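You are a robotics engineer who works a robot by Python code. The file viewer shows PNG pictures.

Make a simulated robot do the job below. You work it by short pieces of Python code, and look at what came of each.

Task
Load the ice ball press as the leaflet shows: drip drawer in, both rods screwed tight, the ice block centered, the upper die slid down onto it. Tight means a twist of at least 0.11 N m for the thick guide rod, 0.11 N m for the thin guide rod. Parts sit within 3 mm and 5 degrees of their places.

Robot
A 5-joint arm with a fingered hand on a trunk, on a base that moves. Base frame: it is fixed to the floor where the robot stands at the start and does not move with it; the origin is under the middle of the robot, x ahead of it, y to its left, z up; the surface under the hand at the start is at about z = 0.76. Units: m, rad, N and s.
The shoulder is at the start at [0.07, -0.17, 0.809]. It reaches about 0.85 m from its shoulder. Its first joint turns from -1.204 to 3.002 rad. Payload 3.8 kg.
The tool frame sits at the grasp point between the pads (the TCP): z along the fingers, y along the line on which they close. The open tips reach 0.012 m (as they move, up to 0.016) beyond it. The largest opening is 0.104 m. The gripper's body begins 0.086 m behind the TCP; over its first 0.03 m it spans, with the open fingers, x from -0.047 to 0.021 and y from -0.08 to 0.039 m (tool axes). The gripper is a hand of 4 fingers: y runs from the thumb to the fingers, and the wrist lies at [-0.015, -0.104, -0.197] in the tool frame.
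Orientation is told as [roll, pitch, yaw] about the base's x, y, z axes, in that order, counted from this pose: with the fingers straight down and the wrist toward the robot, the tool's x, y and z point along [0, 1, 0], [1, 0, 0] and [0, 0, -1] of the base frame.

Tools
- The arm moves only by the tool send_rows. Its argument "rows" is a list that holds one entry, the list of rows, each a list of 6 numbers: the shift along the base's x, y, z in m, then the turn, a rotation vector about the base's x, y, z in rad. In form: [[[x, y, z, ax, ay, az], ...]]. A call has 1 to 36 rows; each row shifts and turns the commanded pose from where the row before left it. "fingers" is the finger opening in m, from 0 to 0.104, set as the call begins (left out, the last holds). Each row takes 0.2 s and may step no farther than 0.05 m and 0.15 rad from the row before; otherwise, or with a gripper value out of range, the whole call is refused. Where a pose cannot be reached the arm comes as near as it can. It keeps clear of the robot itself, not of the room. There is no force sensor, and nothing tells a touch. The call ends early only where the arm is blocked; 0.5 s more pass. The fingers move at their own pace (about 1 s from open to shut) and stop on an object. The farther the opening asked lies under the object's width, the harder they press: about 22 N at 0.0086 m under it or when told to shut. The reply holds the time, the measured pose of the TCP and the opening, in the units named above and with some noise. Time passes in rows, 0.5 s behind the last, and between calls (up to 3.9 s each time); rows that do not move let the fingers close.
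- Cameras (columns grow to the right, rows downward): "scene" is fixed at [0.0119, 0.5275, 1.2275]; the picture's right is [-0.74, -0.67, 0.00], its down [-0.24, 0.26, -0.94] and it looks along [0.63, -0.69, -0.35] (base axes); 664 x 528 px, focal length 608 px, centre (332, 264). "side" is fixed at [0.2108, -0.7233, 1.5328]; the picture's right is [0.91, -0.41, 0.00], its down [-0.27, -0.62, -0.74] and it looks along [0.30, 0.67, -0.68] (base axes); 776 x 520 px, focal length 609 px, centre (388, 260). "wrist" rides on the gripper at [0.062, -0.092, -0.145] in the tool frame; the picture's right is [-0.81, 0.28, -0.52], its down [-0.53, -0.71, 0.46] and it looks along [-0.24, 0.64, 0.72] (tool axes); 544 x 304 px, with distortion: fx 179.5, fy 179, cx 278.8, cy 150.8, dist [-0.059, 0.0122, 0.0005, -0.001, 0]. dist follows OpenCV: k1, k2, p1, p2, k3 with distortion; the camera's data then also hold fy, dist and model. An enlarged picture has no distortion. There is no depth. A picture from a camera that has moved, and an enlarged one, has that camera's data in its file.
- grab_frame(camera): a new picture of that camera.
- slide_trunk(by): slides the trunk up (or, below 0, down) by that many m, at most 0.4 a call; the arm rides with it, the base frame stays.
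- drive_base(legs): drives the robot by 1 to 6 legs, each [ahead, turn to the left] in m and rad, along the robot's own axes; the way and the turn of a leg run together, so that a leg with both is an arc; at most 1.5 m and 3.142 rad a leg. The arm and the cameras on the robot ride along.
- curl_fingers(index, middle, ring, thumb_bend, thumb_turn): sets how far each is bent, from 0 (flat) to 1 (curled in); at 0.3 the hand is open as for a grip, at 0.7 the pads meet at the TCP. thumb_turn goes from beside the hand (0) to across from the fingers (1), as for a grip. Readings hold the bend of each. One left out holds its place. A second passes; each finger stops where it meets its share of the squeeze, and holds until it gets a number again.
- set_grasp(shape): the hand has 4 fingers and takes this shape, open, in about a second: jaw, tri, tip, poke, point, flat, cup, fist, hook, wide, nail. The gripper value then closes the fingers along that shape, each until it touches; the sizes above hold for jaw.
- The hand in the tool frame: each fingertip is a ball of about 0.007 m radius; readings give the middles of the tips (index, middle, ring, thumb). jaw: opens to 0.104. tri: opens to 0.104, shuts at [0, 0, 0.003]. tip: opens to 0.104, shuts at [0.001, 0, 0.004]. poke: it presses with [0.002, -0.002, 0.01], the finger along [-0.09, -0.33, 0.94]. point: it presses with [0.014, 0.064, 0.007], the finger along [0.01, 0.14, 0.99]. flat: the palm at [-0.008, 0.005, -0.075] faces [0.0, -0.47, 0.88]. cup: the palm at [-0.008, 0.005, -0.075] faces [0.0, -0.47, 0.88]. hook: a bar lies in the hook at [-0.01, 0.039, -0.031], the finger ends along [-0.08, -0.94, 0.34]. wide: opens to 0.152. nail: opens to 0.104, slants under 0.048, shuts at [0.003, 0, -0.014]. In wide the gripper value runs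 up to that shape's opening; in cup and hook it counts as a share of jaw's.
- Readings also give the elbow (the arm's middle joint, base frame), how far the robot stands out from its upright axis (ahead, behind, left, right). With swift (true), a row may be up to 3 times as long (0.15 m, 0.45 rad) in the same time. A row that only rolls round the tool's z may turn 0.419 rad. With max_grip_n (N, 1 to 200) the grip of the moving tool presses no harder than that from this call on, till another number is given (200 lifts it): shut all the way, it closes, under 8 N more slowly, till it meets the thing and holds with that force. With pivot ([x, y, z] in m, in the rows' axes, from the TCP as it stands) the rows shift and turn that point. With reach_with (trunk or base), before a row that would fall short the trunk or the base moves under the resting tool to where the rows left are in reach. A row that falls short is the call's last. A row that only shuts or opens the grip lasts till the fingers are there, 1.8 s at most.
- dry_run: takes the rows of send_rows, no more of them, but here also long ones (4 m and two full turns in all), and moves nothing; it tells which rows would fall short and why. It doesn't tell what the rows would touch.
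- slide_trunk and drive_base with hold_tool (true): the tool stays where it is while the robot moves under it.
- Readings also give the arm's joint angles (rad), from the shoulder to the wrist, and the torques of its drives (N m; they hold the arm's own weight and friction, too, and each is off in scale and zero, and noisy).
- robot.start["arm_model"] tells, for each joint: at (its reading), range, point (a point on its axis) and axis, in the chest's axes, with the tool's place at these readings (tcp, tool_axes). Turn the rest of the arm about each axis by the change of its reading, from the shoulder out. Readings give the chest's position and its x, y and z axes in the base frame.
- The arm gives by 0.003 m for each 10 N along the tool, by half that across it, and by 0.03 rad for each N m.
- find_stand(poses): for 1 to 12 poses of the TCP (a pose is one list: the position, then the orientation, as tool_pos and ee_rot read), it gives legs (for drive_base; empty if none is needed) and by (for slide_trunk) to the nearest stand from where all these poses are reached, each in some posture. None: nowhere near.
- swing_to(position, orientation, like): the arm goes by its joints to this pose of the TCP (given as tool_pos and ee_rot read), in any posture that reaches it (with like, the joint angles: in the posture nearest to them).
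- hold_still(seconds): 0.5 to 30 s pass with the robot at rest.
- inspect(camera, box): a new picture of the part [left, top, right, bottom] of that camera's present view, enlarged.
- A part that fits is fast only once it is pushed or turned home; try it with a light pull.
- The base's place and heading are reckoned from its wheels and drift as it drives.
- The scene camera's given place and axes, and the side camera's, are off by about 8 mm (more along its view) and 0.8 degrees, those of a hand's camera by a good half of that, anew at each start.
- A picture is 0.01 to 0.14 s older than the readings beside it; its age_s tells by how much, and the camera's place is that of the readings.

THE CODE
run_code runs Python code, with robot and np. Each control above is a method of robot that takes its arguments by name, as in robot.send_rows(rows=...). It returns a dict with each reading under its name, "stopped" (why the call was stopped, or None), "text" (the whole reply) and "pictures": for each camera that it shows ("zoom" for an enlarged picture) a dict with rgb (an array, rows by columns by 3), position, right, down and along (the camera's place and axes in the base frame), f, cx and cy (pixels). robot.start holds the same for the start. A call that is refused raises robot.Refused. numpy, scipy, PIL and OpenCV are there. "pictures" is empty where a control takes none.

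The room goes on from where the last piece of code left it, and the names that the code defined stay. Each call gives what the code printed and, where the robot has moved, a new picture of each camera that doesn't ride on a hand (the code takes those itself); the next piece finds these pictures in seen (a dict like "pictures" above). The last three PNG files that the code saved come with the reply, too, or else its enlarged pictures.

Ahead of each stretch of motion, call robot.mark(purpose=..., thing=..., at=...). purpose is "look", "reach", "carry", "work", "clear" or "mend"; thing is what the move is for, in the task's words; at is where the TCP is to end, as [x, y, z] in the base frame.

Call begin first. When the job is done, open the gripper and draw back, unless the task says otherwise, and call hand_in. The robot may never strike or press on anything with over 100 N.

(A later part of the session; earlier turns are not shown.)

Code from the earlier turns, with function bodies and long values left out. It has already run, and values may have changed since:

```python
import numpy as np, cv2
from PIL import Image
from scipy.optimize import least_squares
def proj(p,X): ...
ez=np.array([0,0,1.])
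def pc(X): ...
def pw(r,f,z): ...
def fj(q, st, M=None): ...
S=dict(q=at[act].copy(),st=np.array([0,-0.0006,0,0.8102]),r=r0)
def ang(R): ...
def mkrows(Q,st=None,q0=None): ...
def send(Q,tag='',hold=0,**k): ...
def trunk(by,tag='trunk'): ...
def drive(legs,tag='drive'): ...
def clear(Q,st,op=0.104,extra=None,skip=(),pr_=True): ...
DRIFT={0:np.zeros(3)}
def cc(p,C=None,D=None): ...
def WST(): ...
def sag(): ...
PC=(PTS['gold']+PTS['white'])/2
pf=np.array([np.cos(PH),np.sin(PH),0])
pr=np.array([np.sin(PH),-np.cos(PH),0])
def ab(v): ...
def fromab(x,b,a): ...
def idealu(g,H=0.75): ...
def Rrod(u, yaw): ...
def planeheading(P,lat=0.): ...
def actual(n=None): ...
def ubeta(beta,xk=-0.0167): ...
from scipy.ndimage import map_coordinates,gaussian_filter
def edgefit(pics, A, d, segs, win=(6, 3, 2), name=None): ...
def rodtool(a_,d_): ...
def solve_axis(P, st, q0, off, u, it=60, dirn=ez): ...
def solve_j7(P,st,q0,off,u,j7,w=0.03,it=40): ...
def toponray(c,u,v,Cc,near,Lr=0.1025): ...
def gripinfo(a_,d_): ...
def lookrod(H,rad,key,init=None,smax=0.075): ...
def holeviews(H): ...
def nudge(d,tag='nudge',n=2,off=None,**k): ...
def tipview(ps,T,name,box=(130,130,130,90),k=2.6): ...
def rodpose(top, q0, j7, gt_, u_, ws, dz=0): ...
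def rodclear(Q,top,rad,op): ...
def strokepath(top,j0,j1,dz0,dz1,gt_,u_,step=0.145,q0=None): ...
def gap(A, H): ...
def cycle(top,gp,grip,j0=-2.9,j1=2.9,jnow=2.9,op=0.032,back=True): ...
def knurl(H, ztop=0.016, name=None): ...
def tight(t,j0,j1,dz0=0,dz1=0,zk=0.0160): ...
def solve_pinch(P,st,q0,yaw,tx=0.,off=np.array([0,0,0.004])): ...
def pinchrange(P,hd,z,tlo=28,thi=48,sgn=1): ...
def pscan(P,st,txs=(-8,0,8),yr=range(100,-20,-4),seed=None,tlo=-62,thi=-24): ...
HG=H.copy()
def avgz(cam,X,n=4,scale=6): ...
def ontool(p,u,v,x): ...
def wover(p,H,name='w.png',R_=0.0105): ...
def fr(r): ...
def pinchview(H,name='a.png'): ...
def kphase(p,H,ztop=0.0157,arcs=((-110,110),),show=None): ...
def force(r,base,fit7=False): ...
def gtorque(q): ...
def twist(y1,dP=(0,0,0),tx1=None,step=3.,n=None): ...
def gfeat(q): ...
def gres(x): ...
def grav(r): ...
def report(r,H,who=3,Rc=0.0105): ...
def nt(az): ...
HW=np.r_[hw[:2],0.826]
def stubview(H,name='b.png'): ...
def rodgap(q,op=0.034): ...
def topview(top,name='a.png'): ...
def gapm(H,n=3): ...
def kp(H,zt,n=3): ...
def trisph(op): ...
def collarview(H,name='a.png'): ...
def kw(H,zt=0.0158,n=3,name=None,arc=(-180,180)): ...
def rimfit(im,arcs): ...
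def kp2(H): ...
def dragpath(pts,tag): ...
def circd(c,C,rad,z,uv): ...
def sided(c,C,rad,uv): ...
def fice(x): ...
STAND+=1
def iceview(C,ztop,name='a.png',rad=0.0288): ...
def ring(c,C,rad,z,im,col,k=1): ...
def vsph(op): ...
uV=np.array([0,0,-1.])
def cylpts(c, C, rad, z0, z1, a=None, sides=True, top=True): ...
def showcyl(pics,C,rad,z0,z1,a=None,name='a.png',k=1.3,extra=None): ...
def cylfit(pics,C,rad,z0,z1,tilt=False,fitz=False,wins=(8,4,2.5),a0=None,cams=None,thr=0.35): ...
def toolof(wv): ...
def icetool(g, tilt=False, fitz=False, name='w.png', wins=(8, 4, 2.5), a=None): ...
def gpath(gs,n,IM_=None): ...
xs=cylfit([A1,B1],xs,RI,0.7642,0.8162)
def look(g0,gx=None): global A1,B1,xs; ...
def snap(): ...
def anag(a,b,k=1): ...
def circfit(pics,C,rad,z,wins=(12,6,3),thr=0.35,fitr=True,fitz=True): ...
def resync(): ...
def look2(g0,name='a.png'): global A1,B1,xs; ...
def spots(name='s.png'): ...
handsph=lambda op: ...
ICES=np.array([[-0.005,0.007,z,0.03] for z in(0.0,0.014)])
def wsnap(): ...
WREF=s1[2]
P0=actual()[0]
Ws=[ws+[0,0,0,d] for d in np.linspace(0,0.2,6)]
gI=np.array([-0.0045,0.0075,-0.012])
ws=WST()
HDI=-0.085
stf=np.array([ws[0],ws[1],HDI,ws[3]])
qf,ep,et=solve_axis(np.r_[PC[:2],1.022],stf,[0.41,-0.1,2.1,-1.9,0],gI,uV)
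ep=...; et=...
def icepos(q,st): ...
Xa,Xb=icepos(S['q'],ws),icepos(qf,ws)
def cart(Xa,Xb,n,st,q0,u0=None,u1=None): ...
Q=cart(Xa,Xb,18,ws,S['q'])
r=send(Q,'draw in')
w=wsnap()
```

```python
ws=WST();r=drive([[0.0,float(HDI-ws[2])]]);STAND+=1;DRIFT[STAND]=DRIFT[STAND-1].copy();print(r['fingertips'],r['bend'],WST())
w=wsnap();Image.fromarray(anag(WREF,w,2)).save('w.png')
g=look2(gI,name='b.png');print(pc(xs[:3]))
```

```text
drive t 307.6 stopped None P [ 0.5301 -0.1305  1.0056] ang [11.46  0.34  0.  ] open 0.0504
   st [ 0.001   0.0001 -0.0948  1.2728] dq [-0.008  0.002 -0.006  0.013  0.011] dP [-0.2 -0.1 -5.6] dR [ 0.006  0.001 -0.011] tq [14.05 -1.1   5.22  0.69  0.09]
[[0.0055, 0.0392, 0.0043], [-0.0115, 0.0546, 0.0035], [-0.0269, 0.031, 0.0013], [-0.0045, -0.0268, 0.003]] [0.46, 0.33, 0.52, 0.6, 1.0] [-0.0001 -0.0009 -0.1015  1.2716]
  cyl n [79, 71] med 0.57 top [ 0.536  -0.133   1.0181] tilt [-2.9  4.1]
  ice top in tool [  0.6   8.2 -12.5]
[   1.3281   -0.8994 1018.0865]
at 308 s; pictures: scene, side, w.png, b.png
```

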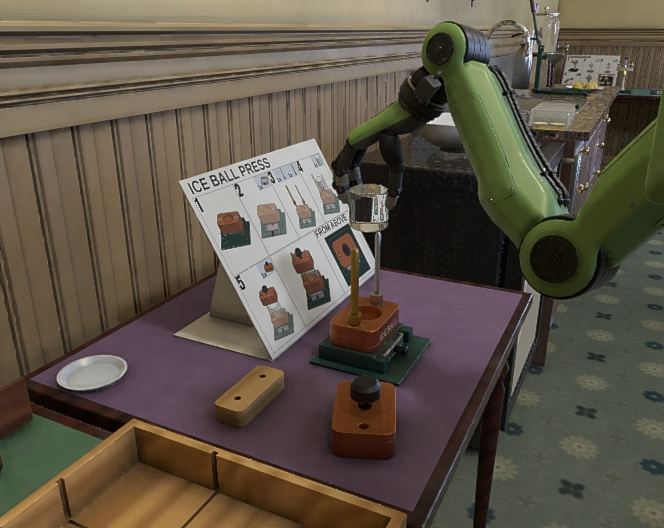

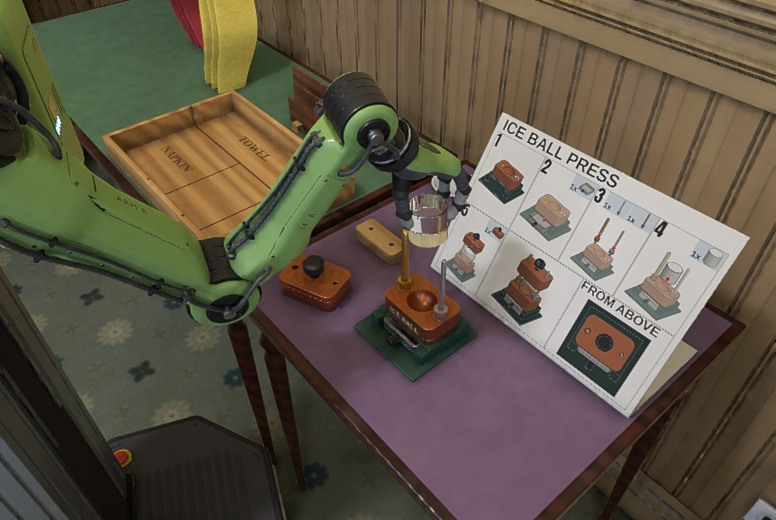

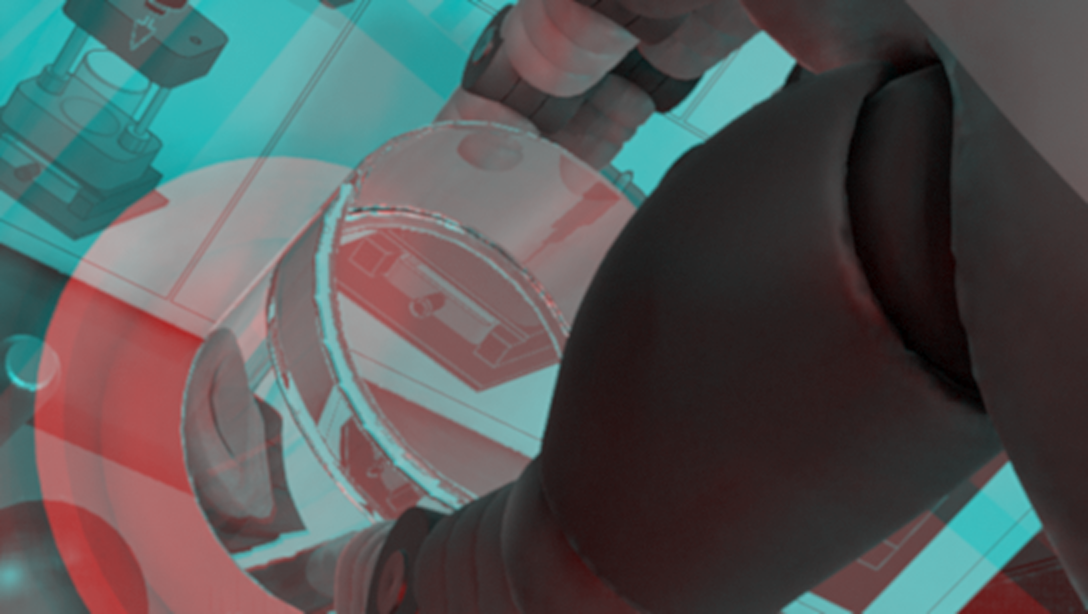

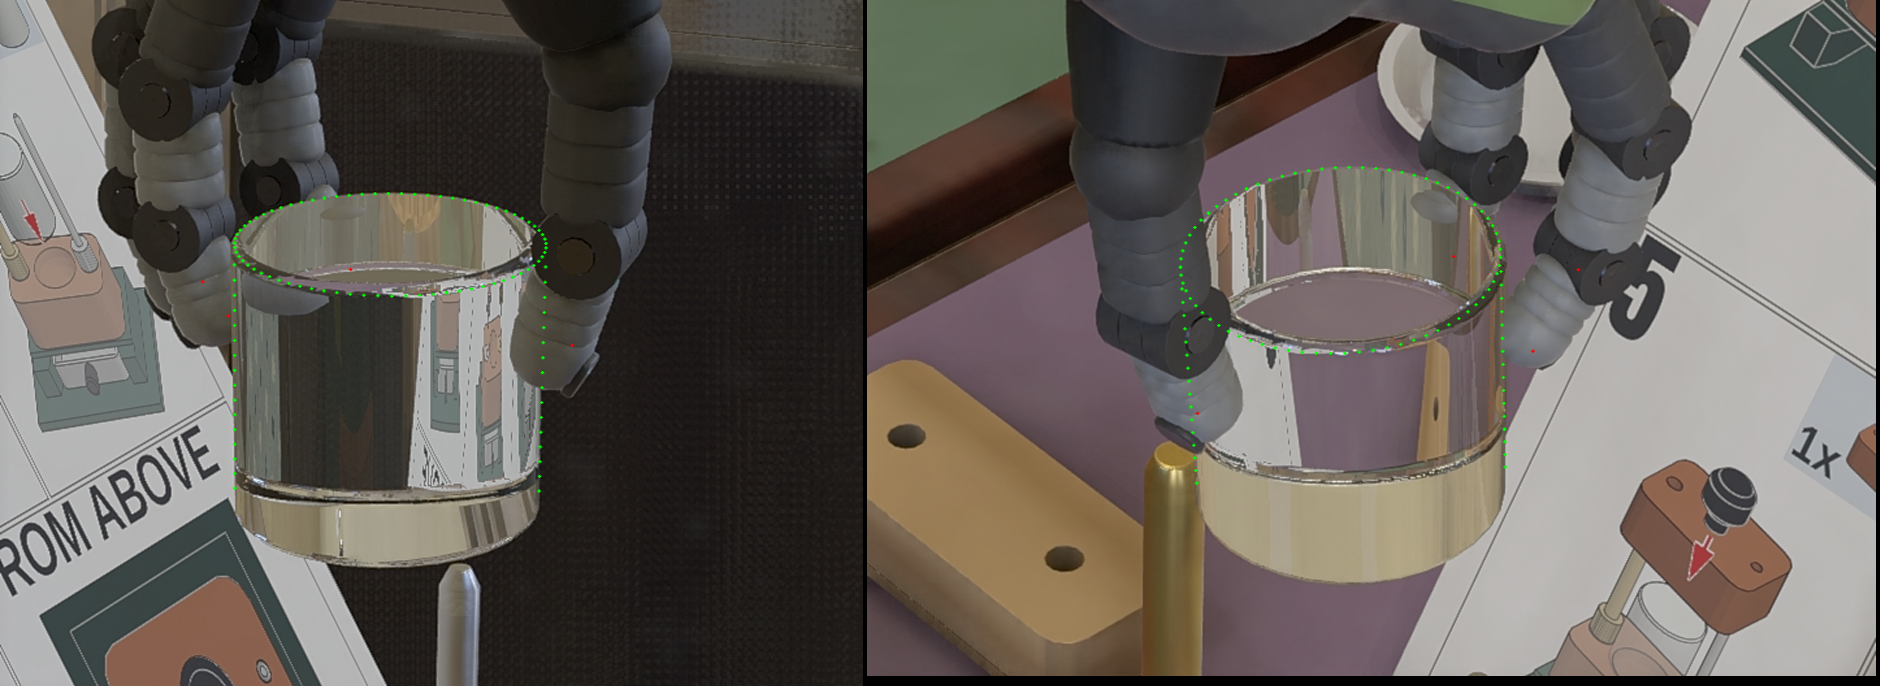

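```python
FIL=0.0015
def icepts(c,x,rad,H):
    # x: centre of the top, slopes. Outline: far top arc, both sides, near bottom arc
    a=np.array([x[3],x[4],1.]);a/=np.linalg.norm(a);T=np.array(x[:3]);v=c['position']-T;v-=a*(v@a);D=np.linalg.norm(v);v/=D;n=np.cross(a,v)
    P=[];Tn=[];off=[]
    for t in np.radians(np.linspace(105,255,26)):P.append(T-a*FIL+(rad-FIL)*(np.cos(t)*v+np.sin(t)*n));Tn.append(-np.sin(t)*v+np.cos(t)*n);off.append(FIL)
    for t in np.radians(np.linspace(-75,75,26)):P.append(T-a*(H-FIL)+(rad-FIL)*(np.cos(t)*v+np.sin(t)*n));Tn.append(-np.sin(t)*v+np.cos(t)*n);off.append(FIL)
    cs=rad/D;sn=np.sqrt(1-cs*cs)
    for sg in(-1,1):
        for s in np.linspace(0.004,H-0.004,20):P.append(T-a*s+rad*(cs*v+sg*sn*n));Tn.append(a);off.append(0)
    P=np.array(P);uv=proj(c,P);d=proj(c,P+1e-3*np.array(Tn))-uv;d/=np.linalg.norm(d,axis=1)[:,None];nn=np.c_[-d[:,1],d[:,0]]
    nn*=np.sign(((uv-proj(c,T-a*H/2))*nn).sum(1))[:,None]
    return uv+nn*(np.array(off)*c['f']/((P-c['position'])@c['along']))[:,None],nn
ISZ=[0.0284,0.053]
def icefit(pics,x0,free=(1,1,1,1,1,0,0),wins=(8,4,2.5),thr=0.3,name='a.png',k=1.3,pr_=True):
    cs=[cc(p) for p in pics];ims=[gaussian_filter(np.sqrt(p['rgb'].astype(float)),(0.7,0.7,0)) for p in pics]
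    x=np.r_[x0[:5],ISZ];free=np.array(free,bool)
    for wn in wins:
        M=[]
        for c,im in zip(cs,ims):
            uv,nn=icepts(c,x,x[5],x[6]);o=np.arange(-wn-1,wn+1.01,0.25);idx=[];pt=[]
            for i,(a,n) in enumerate(zip(uv,nn)):
                pts=a+np.outer(o,n)
                if pts.min()<2 or pts[:,0].max()>im.shape[1]-3 or pts[:,1].max()>im.shape[0]-3:continue
                pr2=np.stack([map_coordinates(im[...,k_],[pts[:,1],pts[:,0]],order=1) for k_ in range(3)],1)
                gr=np.linalg.norm(pr2[8:]-pr2[:-8],axis=1);pk=[j for j in range(1,len(gr)-1) if gr[j]>=gr[j-1] and gr[j]>=gr[j+1] and gr[j]>max(thr,0.4*gr.max())]
                if pk:idx.append(i);pt.append(pts[pk[-1]+4])   # the outermost clear edge
            M.append((np.array(idx,int),np.array(pt).reshape(-1,2)))
        def f(y):
            xx=x.copy();xx[free]=y;out=[]
            for c,(idx,pt) in zip(cs,M):
                uv,nn=icepts(c,xx,xx[5],xx[6]);out.append(((uv[idx]-pt)*nn[idx]).sum(1))
            return np.concatenate(out)
        s=least_squares(f,x[free],loss='cauchy',f_scale=0.6,x_scale=np.array([1e-3,1e-3,1e-3,2e-2,2e-2,1e-3,1e-3])[free],max_nfev=15);x[free]=s.x
    a=np.array([x[3],x[4],1]);a/=np.linalg.norm(a)
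    if pr_:print('  ice n',[len(m[0]) for m in M],'med',np.median(np.abs(s.fun)).round(2),'top(r,f,z)',pc(x[:3]).round(1),'bottom',pc(x[:3]-a*x[6]).round(1),'tilt r,f',np.degrees([a@pr,a@pf]).round(1),'size',(1000*x[5:]).round(1))
    if name:
        o=[]
        for q,c in zip(pics,cs):
            im=cv2.resize((255*(q['rgb']/255.)**0.7).astype(np.uint8),None,fx=k,fy=k,interpolation=cv2.INTER_CUBIC)
            for u,v in icepts(c,x,x[5],x[6])[0]:cv2.circle(im,(int((u+.5)*k*16),int((v+.5)*k*16)),14,(0,255,0),-1,cv2.LINE_AA,4)
            for Hh,rr in((HG,0.0059),(HW,0.004)):
                n=np.cross(ez,Hh-c['position']);n/=np.linalg.norm(n)
                for z,r_ in[(z,rr) for z in np.arange(0.02,0.113,0.006)]+[(z,0.0105) for z in(0.003,0.008,0.013)]:
                    for sg in(-1,1):u,v=proj(c,Hh+z*ez+sg*r_*n)[0];cv2.circle(im,(int((u+.5)*k*16),int((v+.5)*k*16)),14,(255,0,0),-1,cv2.LINE_AA,4)
            o.append(im)
        h=max(i.shape[0] for i in o);Image.fromarray(np.hstack([cv2.copyMakeBorder(i,0,h-i.shape[0],0,4,0) for i in o])).save(name)
    return x
Xm=xs[:3]-[0,0,0.035];A1=avgz('scene',Xm,n=3,scale=6);B1=avgz('side',Xm,n=3,scale=6)
xi=icefit([A1,B1],xs,name=None);xi=icefit([A1,B1],xi,free=(1,)*7,wins=(4,2.5,2))
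```

```text
ice n [82, 78] med 0.46 top(r,f,z) [   1.    -0.2 1018.3] bottom [  6.2   0.6 965.6] tilt r,f [-5.7 -0.9] size [28.4 53. ]
  ice n [81, 66] med 0.39 top(r,f,z) [   1.1   -0.2 1018.5] bottom [  6.    0.5 965.5] tilt r,f [-5.3 -0.8] size [28.4 53.2]
at 308 s; pictures: a.png
```

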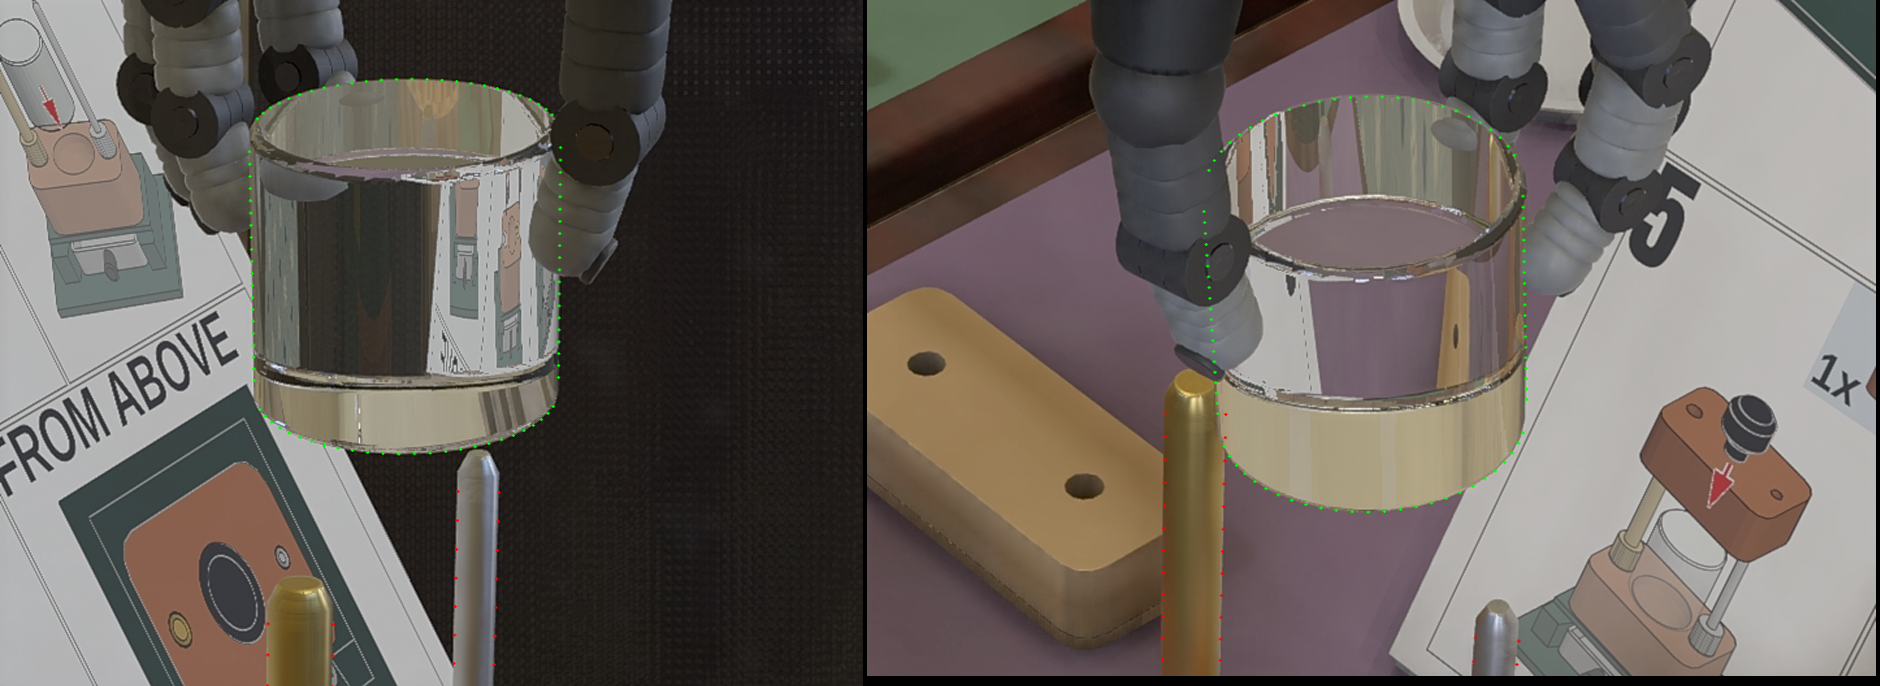

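```python
DRIFT[STAND]=DRIFT[STAND]+np.array([0.0009,0.0002,0.0093]);ws=WST()
Pa,Ra=actual();print('ice top in tool',(1000*Ra.T@(xi[:3]-Pa)).round(1))
def icemove(dr,df,dz,n,lead=1.0):
    ws=WST();X0=icepos(S['q'],ws);t=np.arange(1,n+1)/n;u=t*t*(3-2*t);ul=np.clip(t/lead,0,1);ul=ul*ul*(3-2*ul);Q=[];q=S['q']
    for a,b in zip(u,ul):
        q,ep,et=solve_axis(X0+1e-3*(b*(dr*pr+df*pf)+a*dz*ez),ws,q,gI,uV);assert np.linalg.norm(ep)<3e-4 and et<0.2;Q.append(q)
    return np.array(Q)
def icelook(dz=0.0,x0=None,zc=0.035,wins=(8,4,2.5)):
    global xi,A1,B1
    x0=(xi if x0 is None else x0).copy();x0[2]+=dz;Xm=x0[:3]-[0,0,zc];A1=avgz('scene',Xm,n=3,scale=6);B1=avgz('side',Xm,n=3,scale=6)
    xi=icefit([A1,B1],x0,wins=wins);Pa,Ra=actual();print('  top in tool',(1000*Ra.T@(xi[:3]-Pa)).round(1))
Q=icemove(-5.2,-0.3,-112,13,lead=0.35);clear(Q,ws,skip=('ice',))
robot.mark(purpose='carry',thing='ice block',at=[float(x) for x in fj(Q[-1],ws)[0].round(3)])
P0=actual()[0];r=send(Q,'between rods');print(r['fingertips'],force(r,grav(r)))
x0=xi.copy();x0[:3]+=actual()[0]-P0;icelook(x0=x0)
w=wsnap();Image.fromarray(anag(WREF,w,2)).save('w.png')
```

```text
ice top in tool [ -3.8   5.8 -12.9]
{'press': (0.059, 12, 0), 'thick': (0.025, 12, 4), 'thin': (0.02, 12, 13)}
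between rods t 309.2 stopped None P [ 0.5268 -0.1254  0.9623] ang [12.03  0.46  0.23] open 0.0504
   st [ 0.0008 -0.0002 -0.094   1.2728] dq [ 0.112 -0.007  0.088 -0.207  0.011] dP [-1.7 -0.2 63.1] dR [0.007 0.006 0.015] tq [13.19 -2.29  6.1   0.72  0.11]
[[0.0055, 0.0392, 0.0043], [-0.0115, 0.0546, 0.0035], [-0.0269, 0.031, 0.0013], [-0.0045, -0.0268, 0.003]] (array([ 0.03 , -0.014,  1.652]), array([-0.08,  0.26,  0.02,  0.  ,  0.03]))
  ice n [79, 78] med 0.54 top(r,f,z) [ -4.7  -0.5 972.8] bottom [  0.4   0.1 920.1] tilt r,f [-5.5 -0.8] size [28.4 53. ]
  top in tool [ -3.7   7.1 -10.6]
at 309 s; pictures: scene, side, a.png, w.png
```

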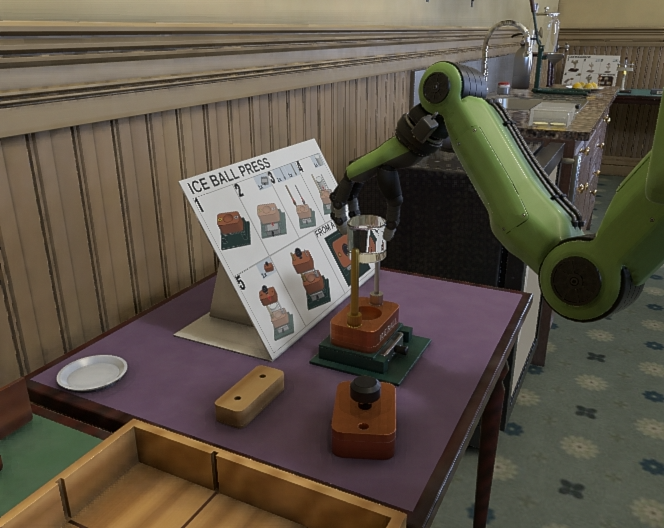

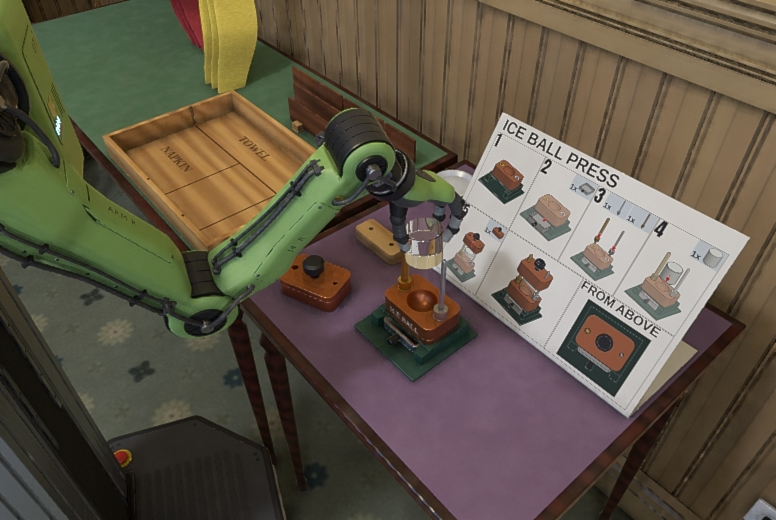

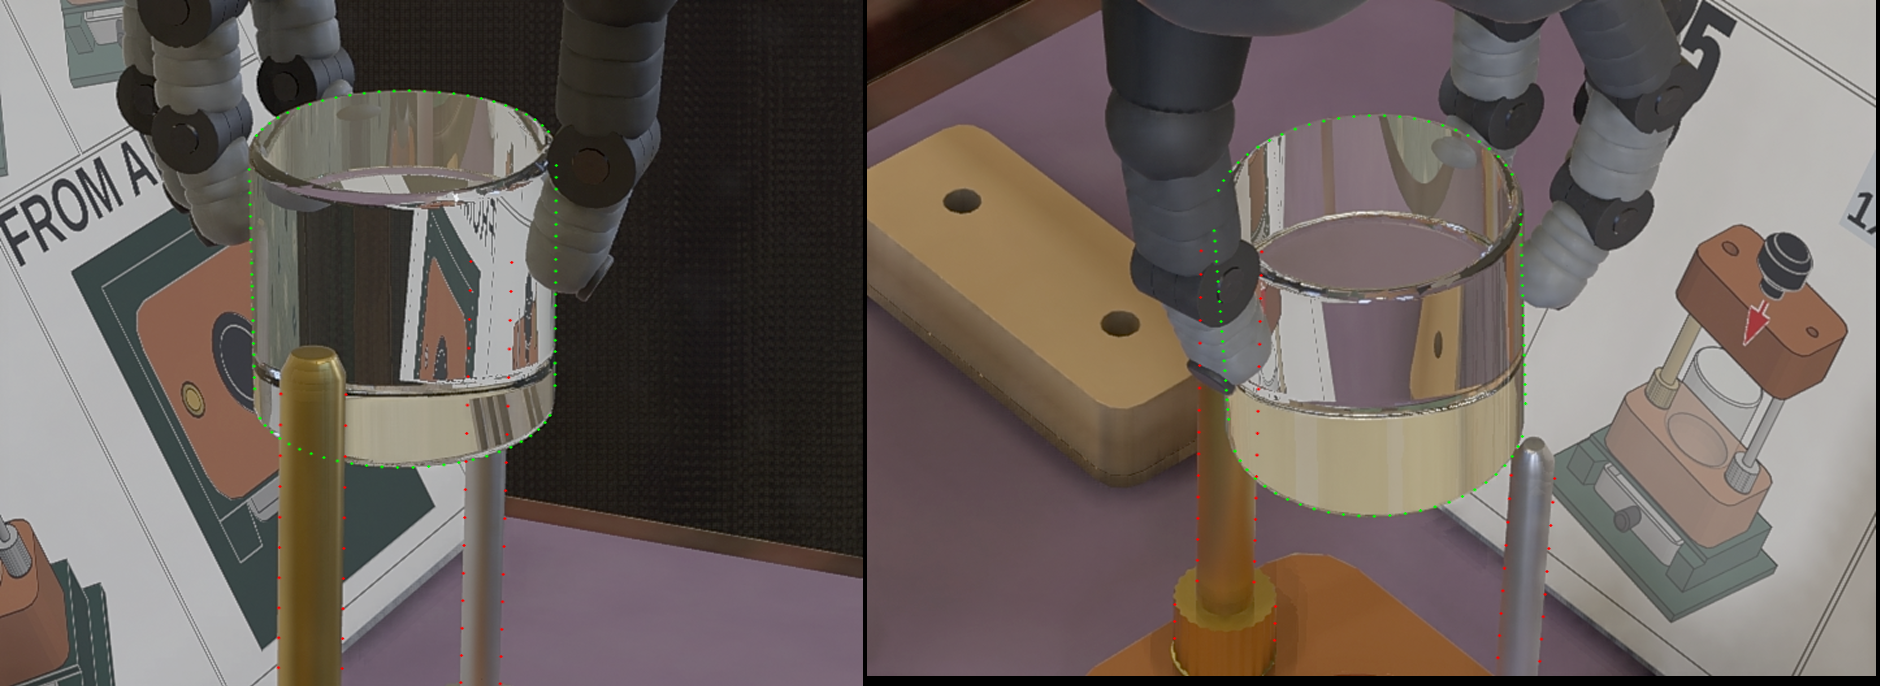

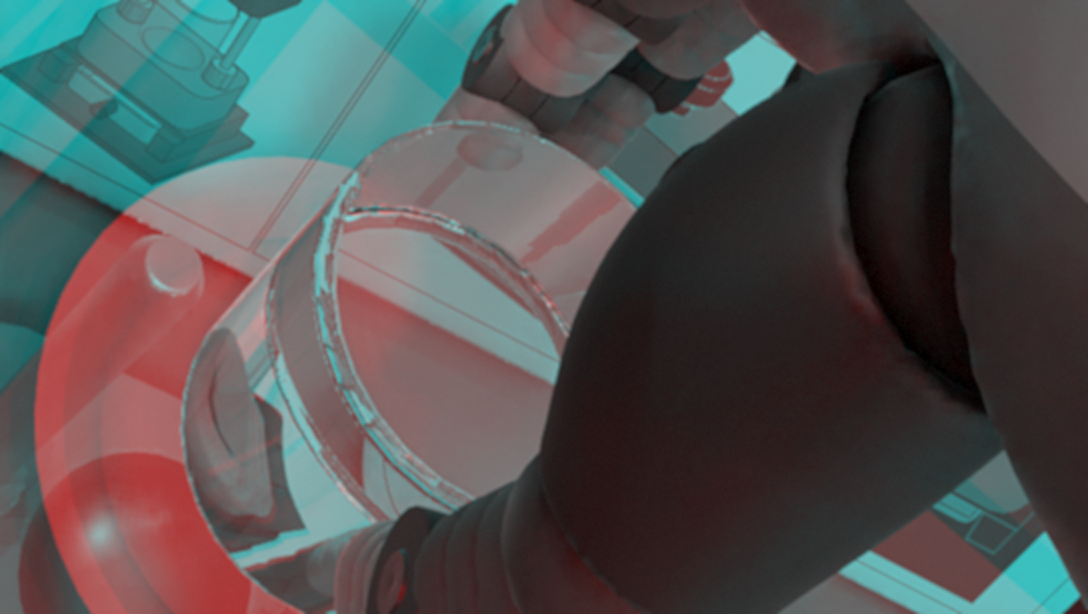

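```python
print(S['r']['text']);print(np.round(Q,3))
```

```text
clock: 309.2
tool_pos: [0.5268, -0.1254, 0.9623]
ee_rot: [0.008, 0.004, 0.21]
opening: 0.0504
shape: fingers
bend: [0.46, 0.33, 0.52, 0.6, 1.0]
fingertips: [[0.0055, 0.0392, 0.0043], [-0.0115, 0.0546, 0.0035], [-0.0269, 0.031, 0.0013], [-0.0045, -0.0268, 0.003]]
joint angles: [0.393, -0.19, 0.0, 1.984, 0.0, -1.763, -0.284]
joint torques: [13.19, -2.29, 0.78, 6.1, -0.17, 0.72, 0.11]
elbow: [0.2138, -0.1264, 0.9755]
out of reach, approached as far as the arm can: row 6 (row 6: the arm would meet the robot's body; short by 0.006 m and 0.0 rad)
joints allow a turn about the tool's z of: [0.0, 0.0]
trunk travel left (down, up): [-0.725, 0.215]
robot x, y, heading: [-0.0027, -0.0008, -0.093]
stands out: [0.615, 0.272, 0.309, 0.309]
chest position: [0.0008, -0.0002, 1.2728]
chest axes: [[0.9956, -0.0939, -0.0002], [0.0939, 0.9956, 0.0001], [0.0002, -0.0001, 1.0]]
[[ 0.497 -0.185  2.028 -1.905 -0.272]
 [ 0.484 -0.188  2.026 -1.89  -0.278]
 [ 0.465 -0.191  2.021 -1.867 -0.286]
 [ 0.442 -0.193  2.013 -1.837 -0.293]
 [ 0.416 -0.193  2.002 -1.8   -0.295]
 [ 0.391 -0.192  1.988 -1.761 -0.297]
 [ 0.365 -0.19   1.972 -1.719 -0.297]
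 [ 0.342 -0.189  1.955 -1.678 -0.297]
 [ 0.321 -0.187  1.938 -1.64  -0.297]
 [ 0.305 -0.186  1.921 -1.607 -0.296]
 [ 0.292 -0.184  1.908 -1.58  -0.295]
 [ 0.284 -0.183  1.899 -1.563 -0.295]
 [ 0.281 -0.183  1.896 -1.556 -0.295]]
at 309 s; pictures: none, as the robot has not moved
```

```python
S['q']=Q[4]+0.6*(Q[5]-Q[4]);ws=WST();w2=ws.copy();w2[3]-=0.095
clear([S['q']],w2,skip=('ice',))
P0=actual()[0];robot.mark(purpose='carry',thing='ice block',at=[float(x) for x in (P0-[0,0,0.07]).round(3)])
r=trunk(-0.070);print(r['fingertips'],force(r,grav(r)));print([l for l in r['text'].split('\n') if 'reach' in l or 'short' in l]);resync()
x0=xi.copy();x0[:3]+=actual()[0]-P0;icelook(x0=x0)
w=wsnap();Image.fromarray(anag(WREF,w,2)).save('w.png')
```

```text
{'table': (0.05, 0, 24), 'press': (0.031, 0, 0), 'rails': (0.068, 0, 0), 'thick': (0.015, 0, 19), 'thin': (0.01, 0, 19)}
trunk t 310.6 stopped None P [ 0.528  -0.1244  0.8922] ang [12.03  0.46  0.11] open 0.0504
   st [-0.0003 -0.0004 -0.094   1.2021] dq [-0.007  0.002 -0.007  0.014  0.012] dP [ 0.6  1.2 -3.8] dR [ 0.007  0.004 -0.011] tq [12.61 -2.33  5.89  0.81  0.12]
[[0.0055, 0.0392, 0.0043], [-0.0115, 0.0546, 0.0035], [-0.0269, 0.031, 0.0013], [-0.0045, -0.0268, 0.003]] (array([0.858, 0.286, 0.623]), array([ 0.28,  0.25, -0.09, -0.02,  0.03]))
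[]
resync [ 0. -0. -0.] [ 0. -0.  0.]
  ice n [76, 73] med 0.63 top(r,f,z) [ -4.2  -0.  903.4] bottom [  0.7  -0.1 850.6] tilt r,f [-5.2  0.1] size [28.4 53. ]
  top in tool [ -5.    6.3 -11.2]
at 311 s; pictures: scene, side, a.png, w.png
```

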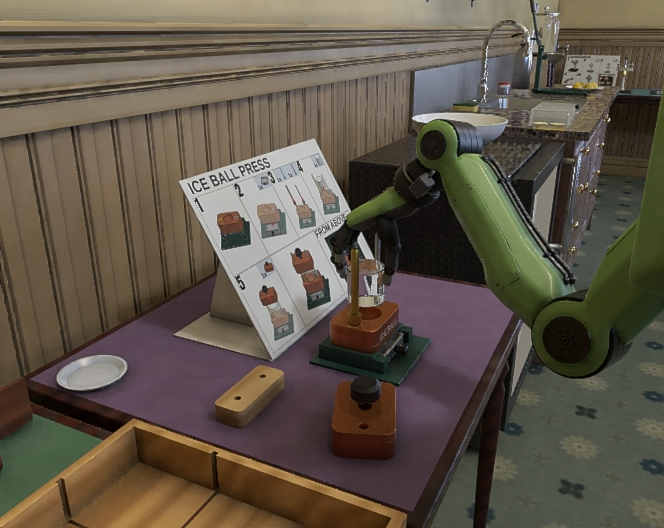

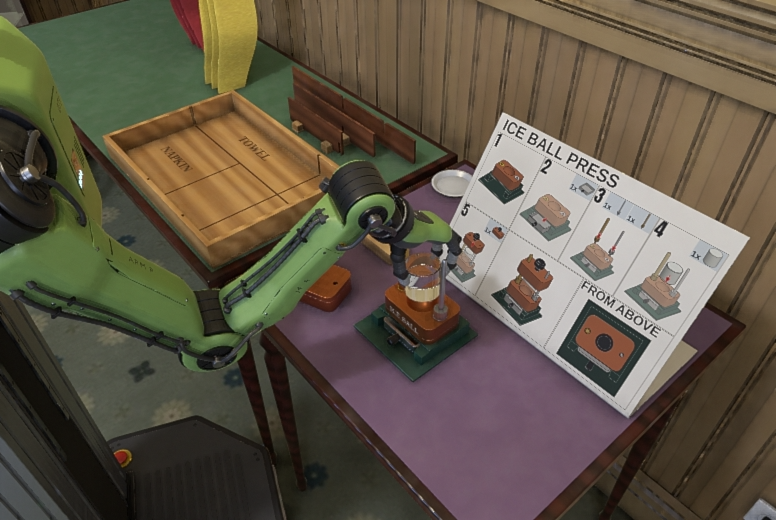

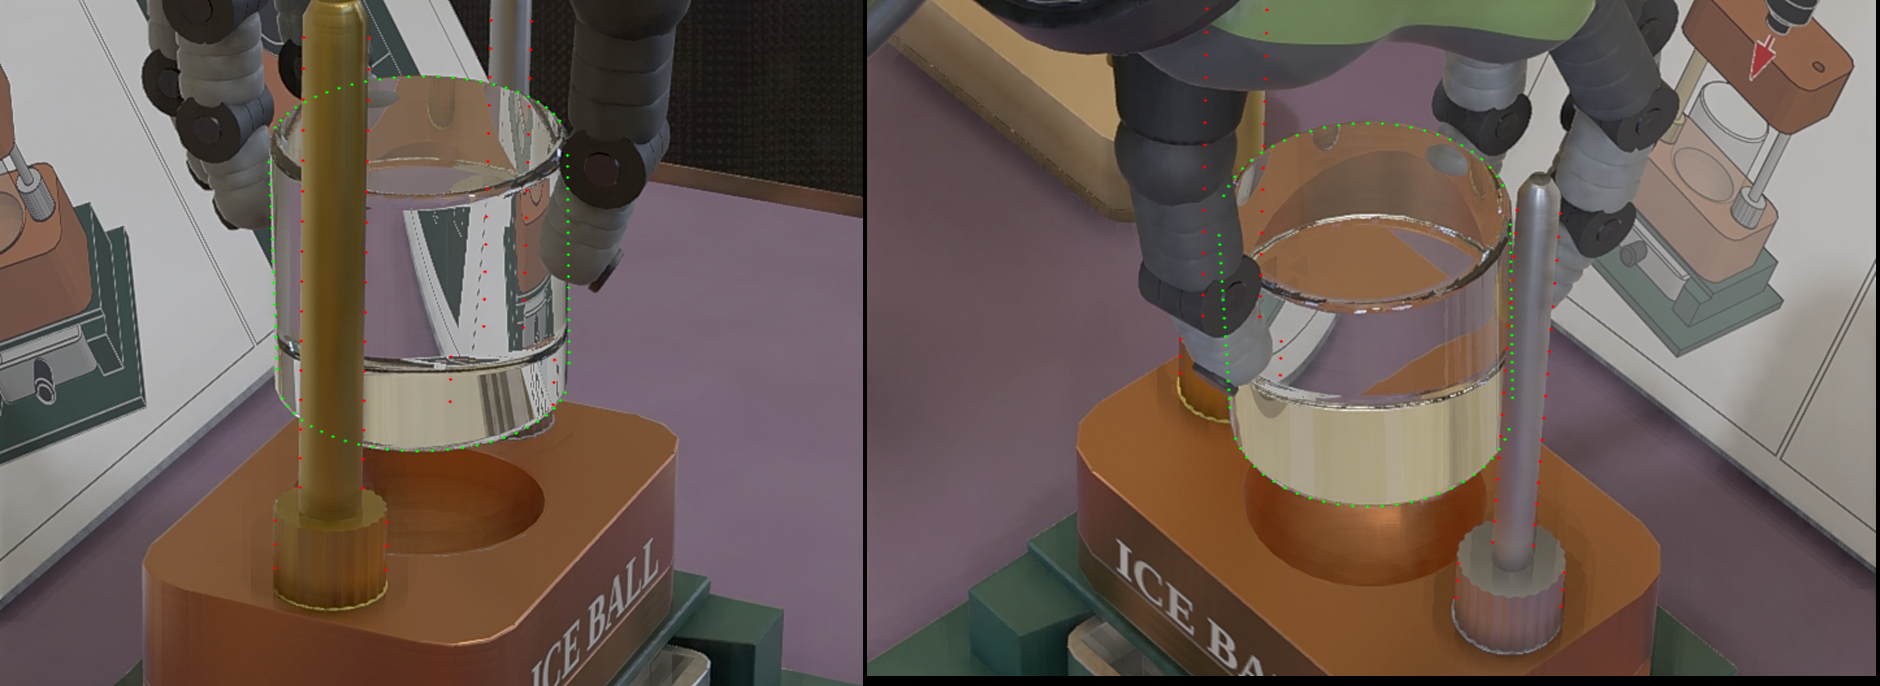

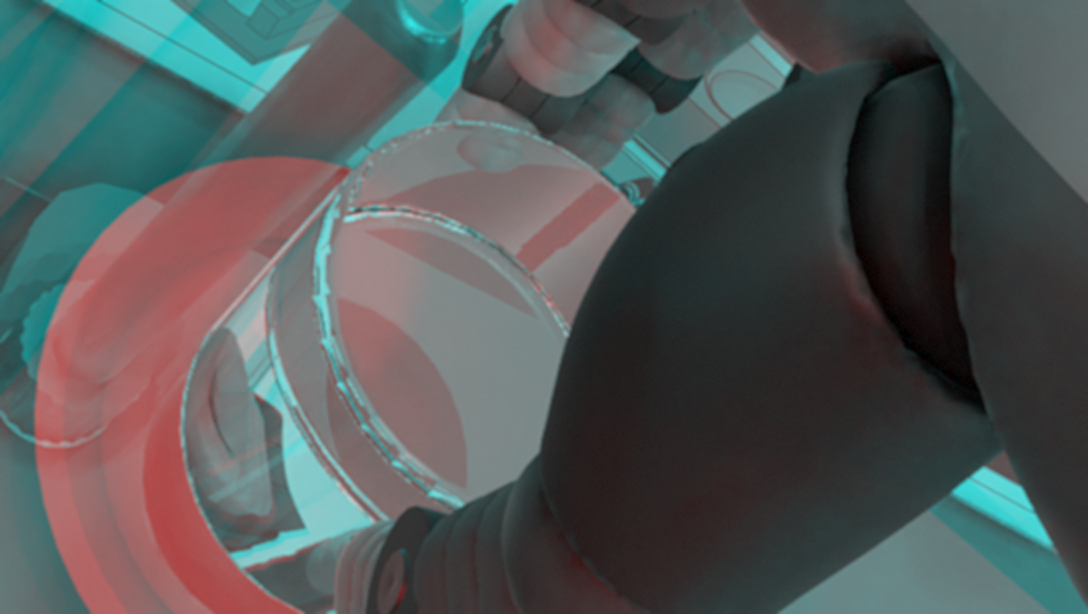

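```python
P0=actual()[0];robot.mark(purpose='carry',thing='ice block',at=[float(x) for x in (P0-[0,0,0.022]).round(3)])
r=trunk(-0.022);print(r['fingertips'],force(r,grav(r)));print([l for l in r['text'].split('\n') if 'reach' in l or 'short' in l]);resync()
x0=xi.copy();x0[:3]+=actual()[0]-P0;icelook(x0=x0,zc=0.02)
p_=avgz('side',np.r_[HW[:2],0.944],n=2,scale=6);Image.fromarray(cv2.resize((255*(p_['rgb']/255.)**0.7).astype(np.uint8),None,fx=1.3,fy=1.3)).save('b.png')
```

```text
trunk t 311.5 stopped None P [ 0.5276 -0.1249  0.8708] ang [12.03  0.46  0.11] open 0.0504
   st [ 0.0001 -0.     -0.094   1.1809] dq [-0.009  0.002 -0.01   0.017  0.012] dP [-0.2  0.3 -4.6] dR [ 0.007  0.004 -0.011] tq [12.61 -2.29  5.8   0.86  0.06]
[[0.0055, 0.0392, 0.0043], [-0.0115, 0.0546, 0.0035], [-0.0269, 0.031, 0.0013], [-0.0045, -0.0268, 0.003]] (array([ 1.231, -0.327,  0.218]), array([ 0.22,  0.52, -0.08, -0.02,  0.06]))
[]
resync [-0.  0.  0.] [-0.  0. -0.]
  ice n [70, 72] med 0.75 top(r,f,z) [ -4.2  -0.1 882.1] bottom [  0.3   0.2 829.3] tilt r,f [-4.8 -0.3] size [28.4 53. ]
  top in tool [ -4.5   6.7 -11.3]
at 312 s; pictures: scene, side, a.png, b.png
```

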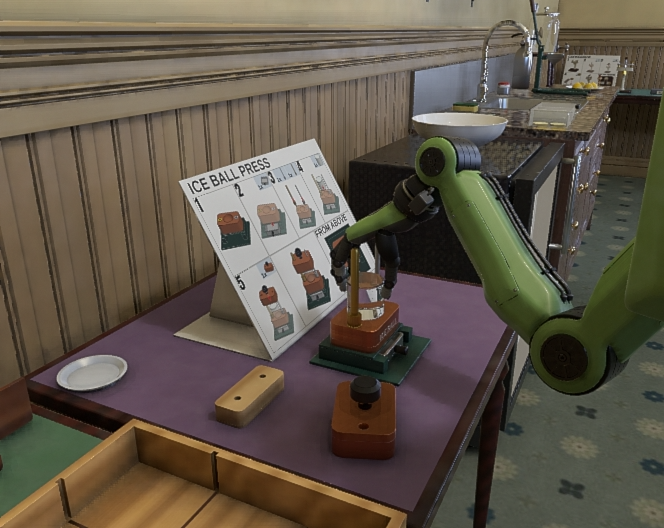

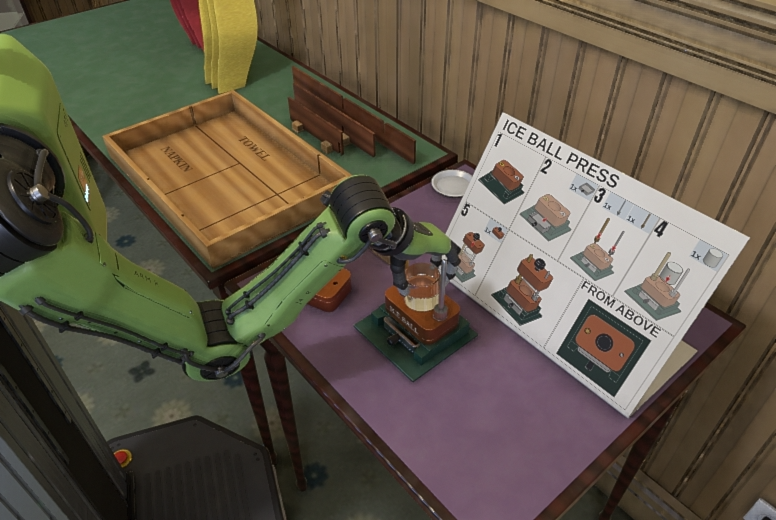

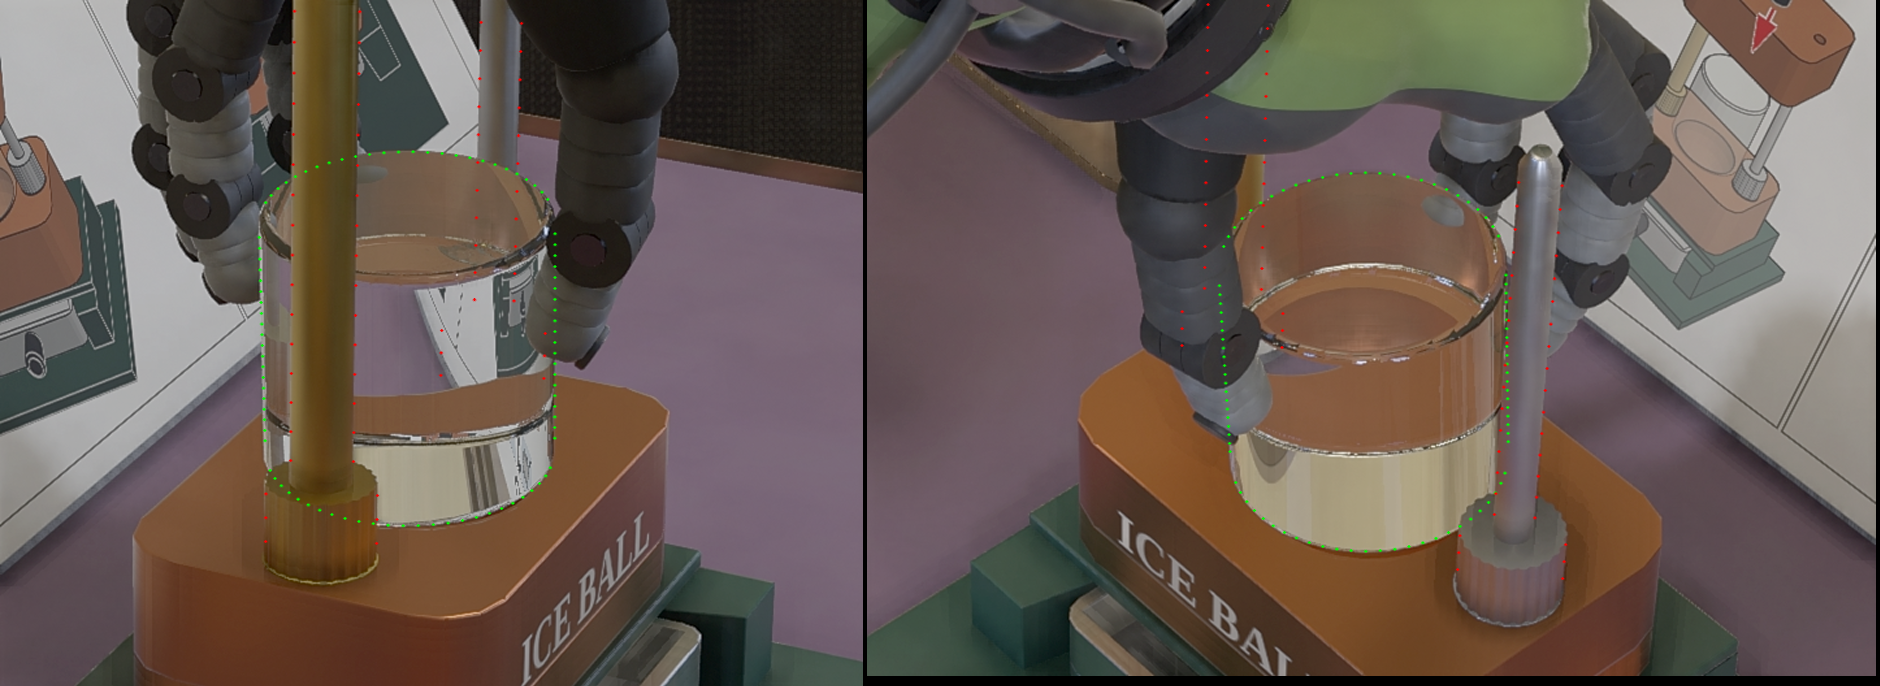

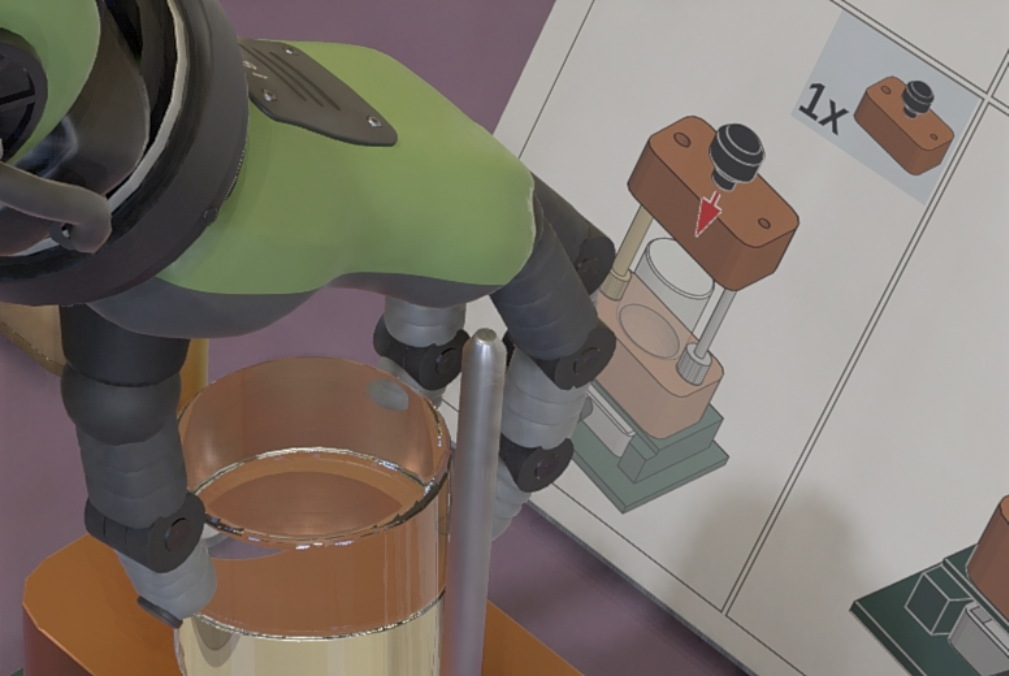

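```python
Q=icemove(3.0,1.5,-4.5,5);P0=actual()[0]
robot.mark(purpose='carry',thing='ice block',at=[float(x) for x in fj(Q[-1],WST())[0].round(3)])
r=send(Q,'set flat');print(r['fingertips'],force(r,grav(r)));print([l for l in r['text'].split('\n') if 'reach' in l or 'short' in l])
icelook(x0=np.r_[pw(0,1.5,0.879),0,0],zc=0.02,wins=(12,7,4,2.5))
```

```text
set flat t 312.6 stopped None P [ 0.531  -0.1282  0.868 ] ang [11.4   0.34  0.11] open 0.0506
   st [-0.     -0.0001 -0.094   1.181 ] dq [-0.005  0.002 -0.004  0.01   0.01 ] dP [ 1.  -0.5 -2.2] dR [ 0.005  0.003 -0.01 ] tq [12.27 -1.21  5.46  0.52  0.17]
[[0.0055, 0.0392, 0.0043], [-0.0115, 0.0546, 0.0035], [-0.0269, 0.031, 0.0013], [-0.0045, -0.0268, 0.003]] (array([ 0.114, -0.193, -0.54 ]), array([-0.13, -0.46,  0.05,  0.02, -0.05]))
[]
  ice n [72, 62] med 0.57 top(r,f,z) [ -0.8   0.6 879.2] bottom [  0.7   0.9 826.2] tilt r,f [-1.7 -0.4] size [28.4 53. ]
  top in tool [ -3.9   5.  -11.2]
at 313 s; pictures: scene, side, a.png
```

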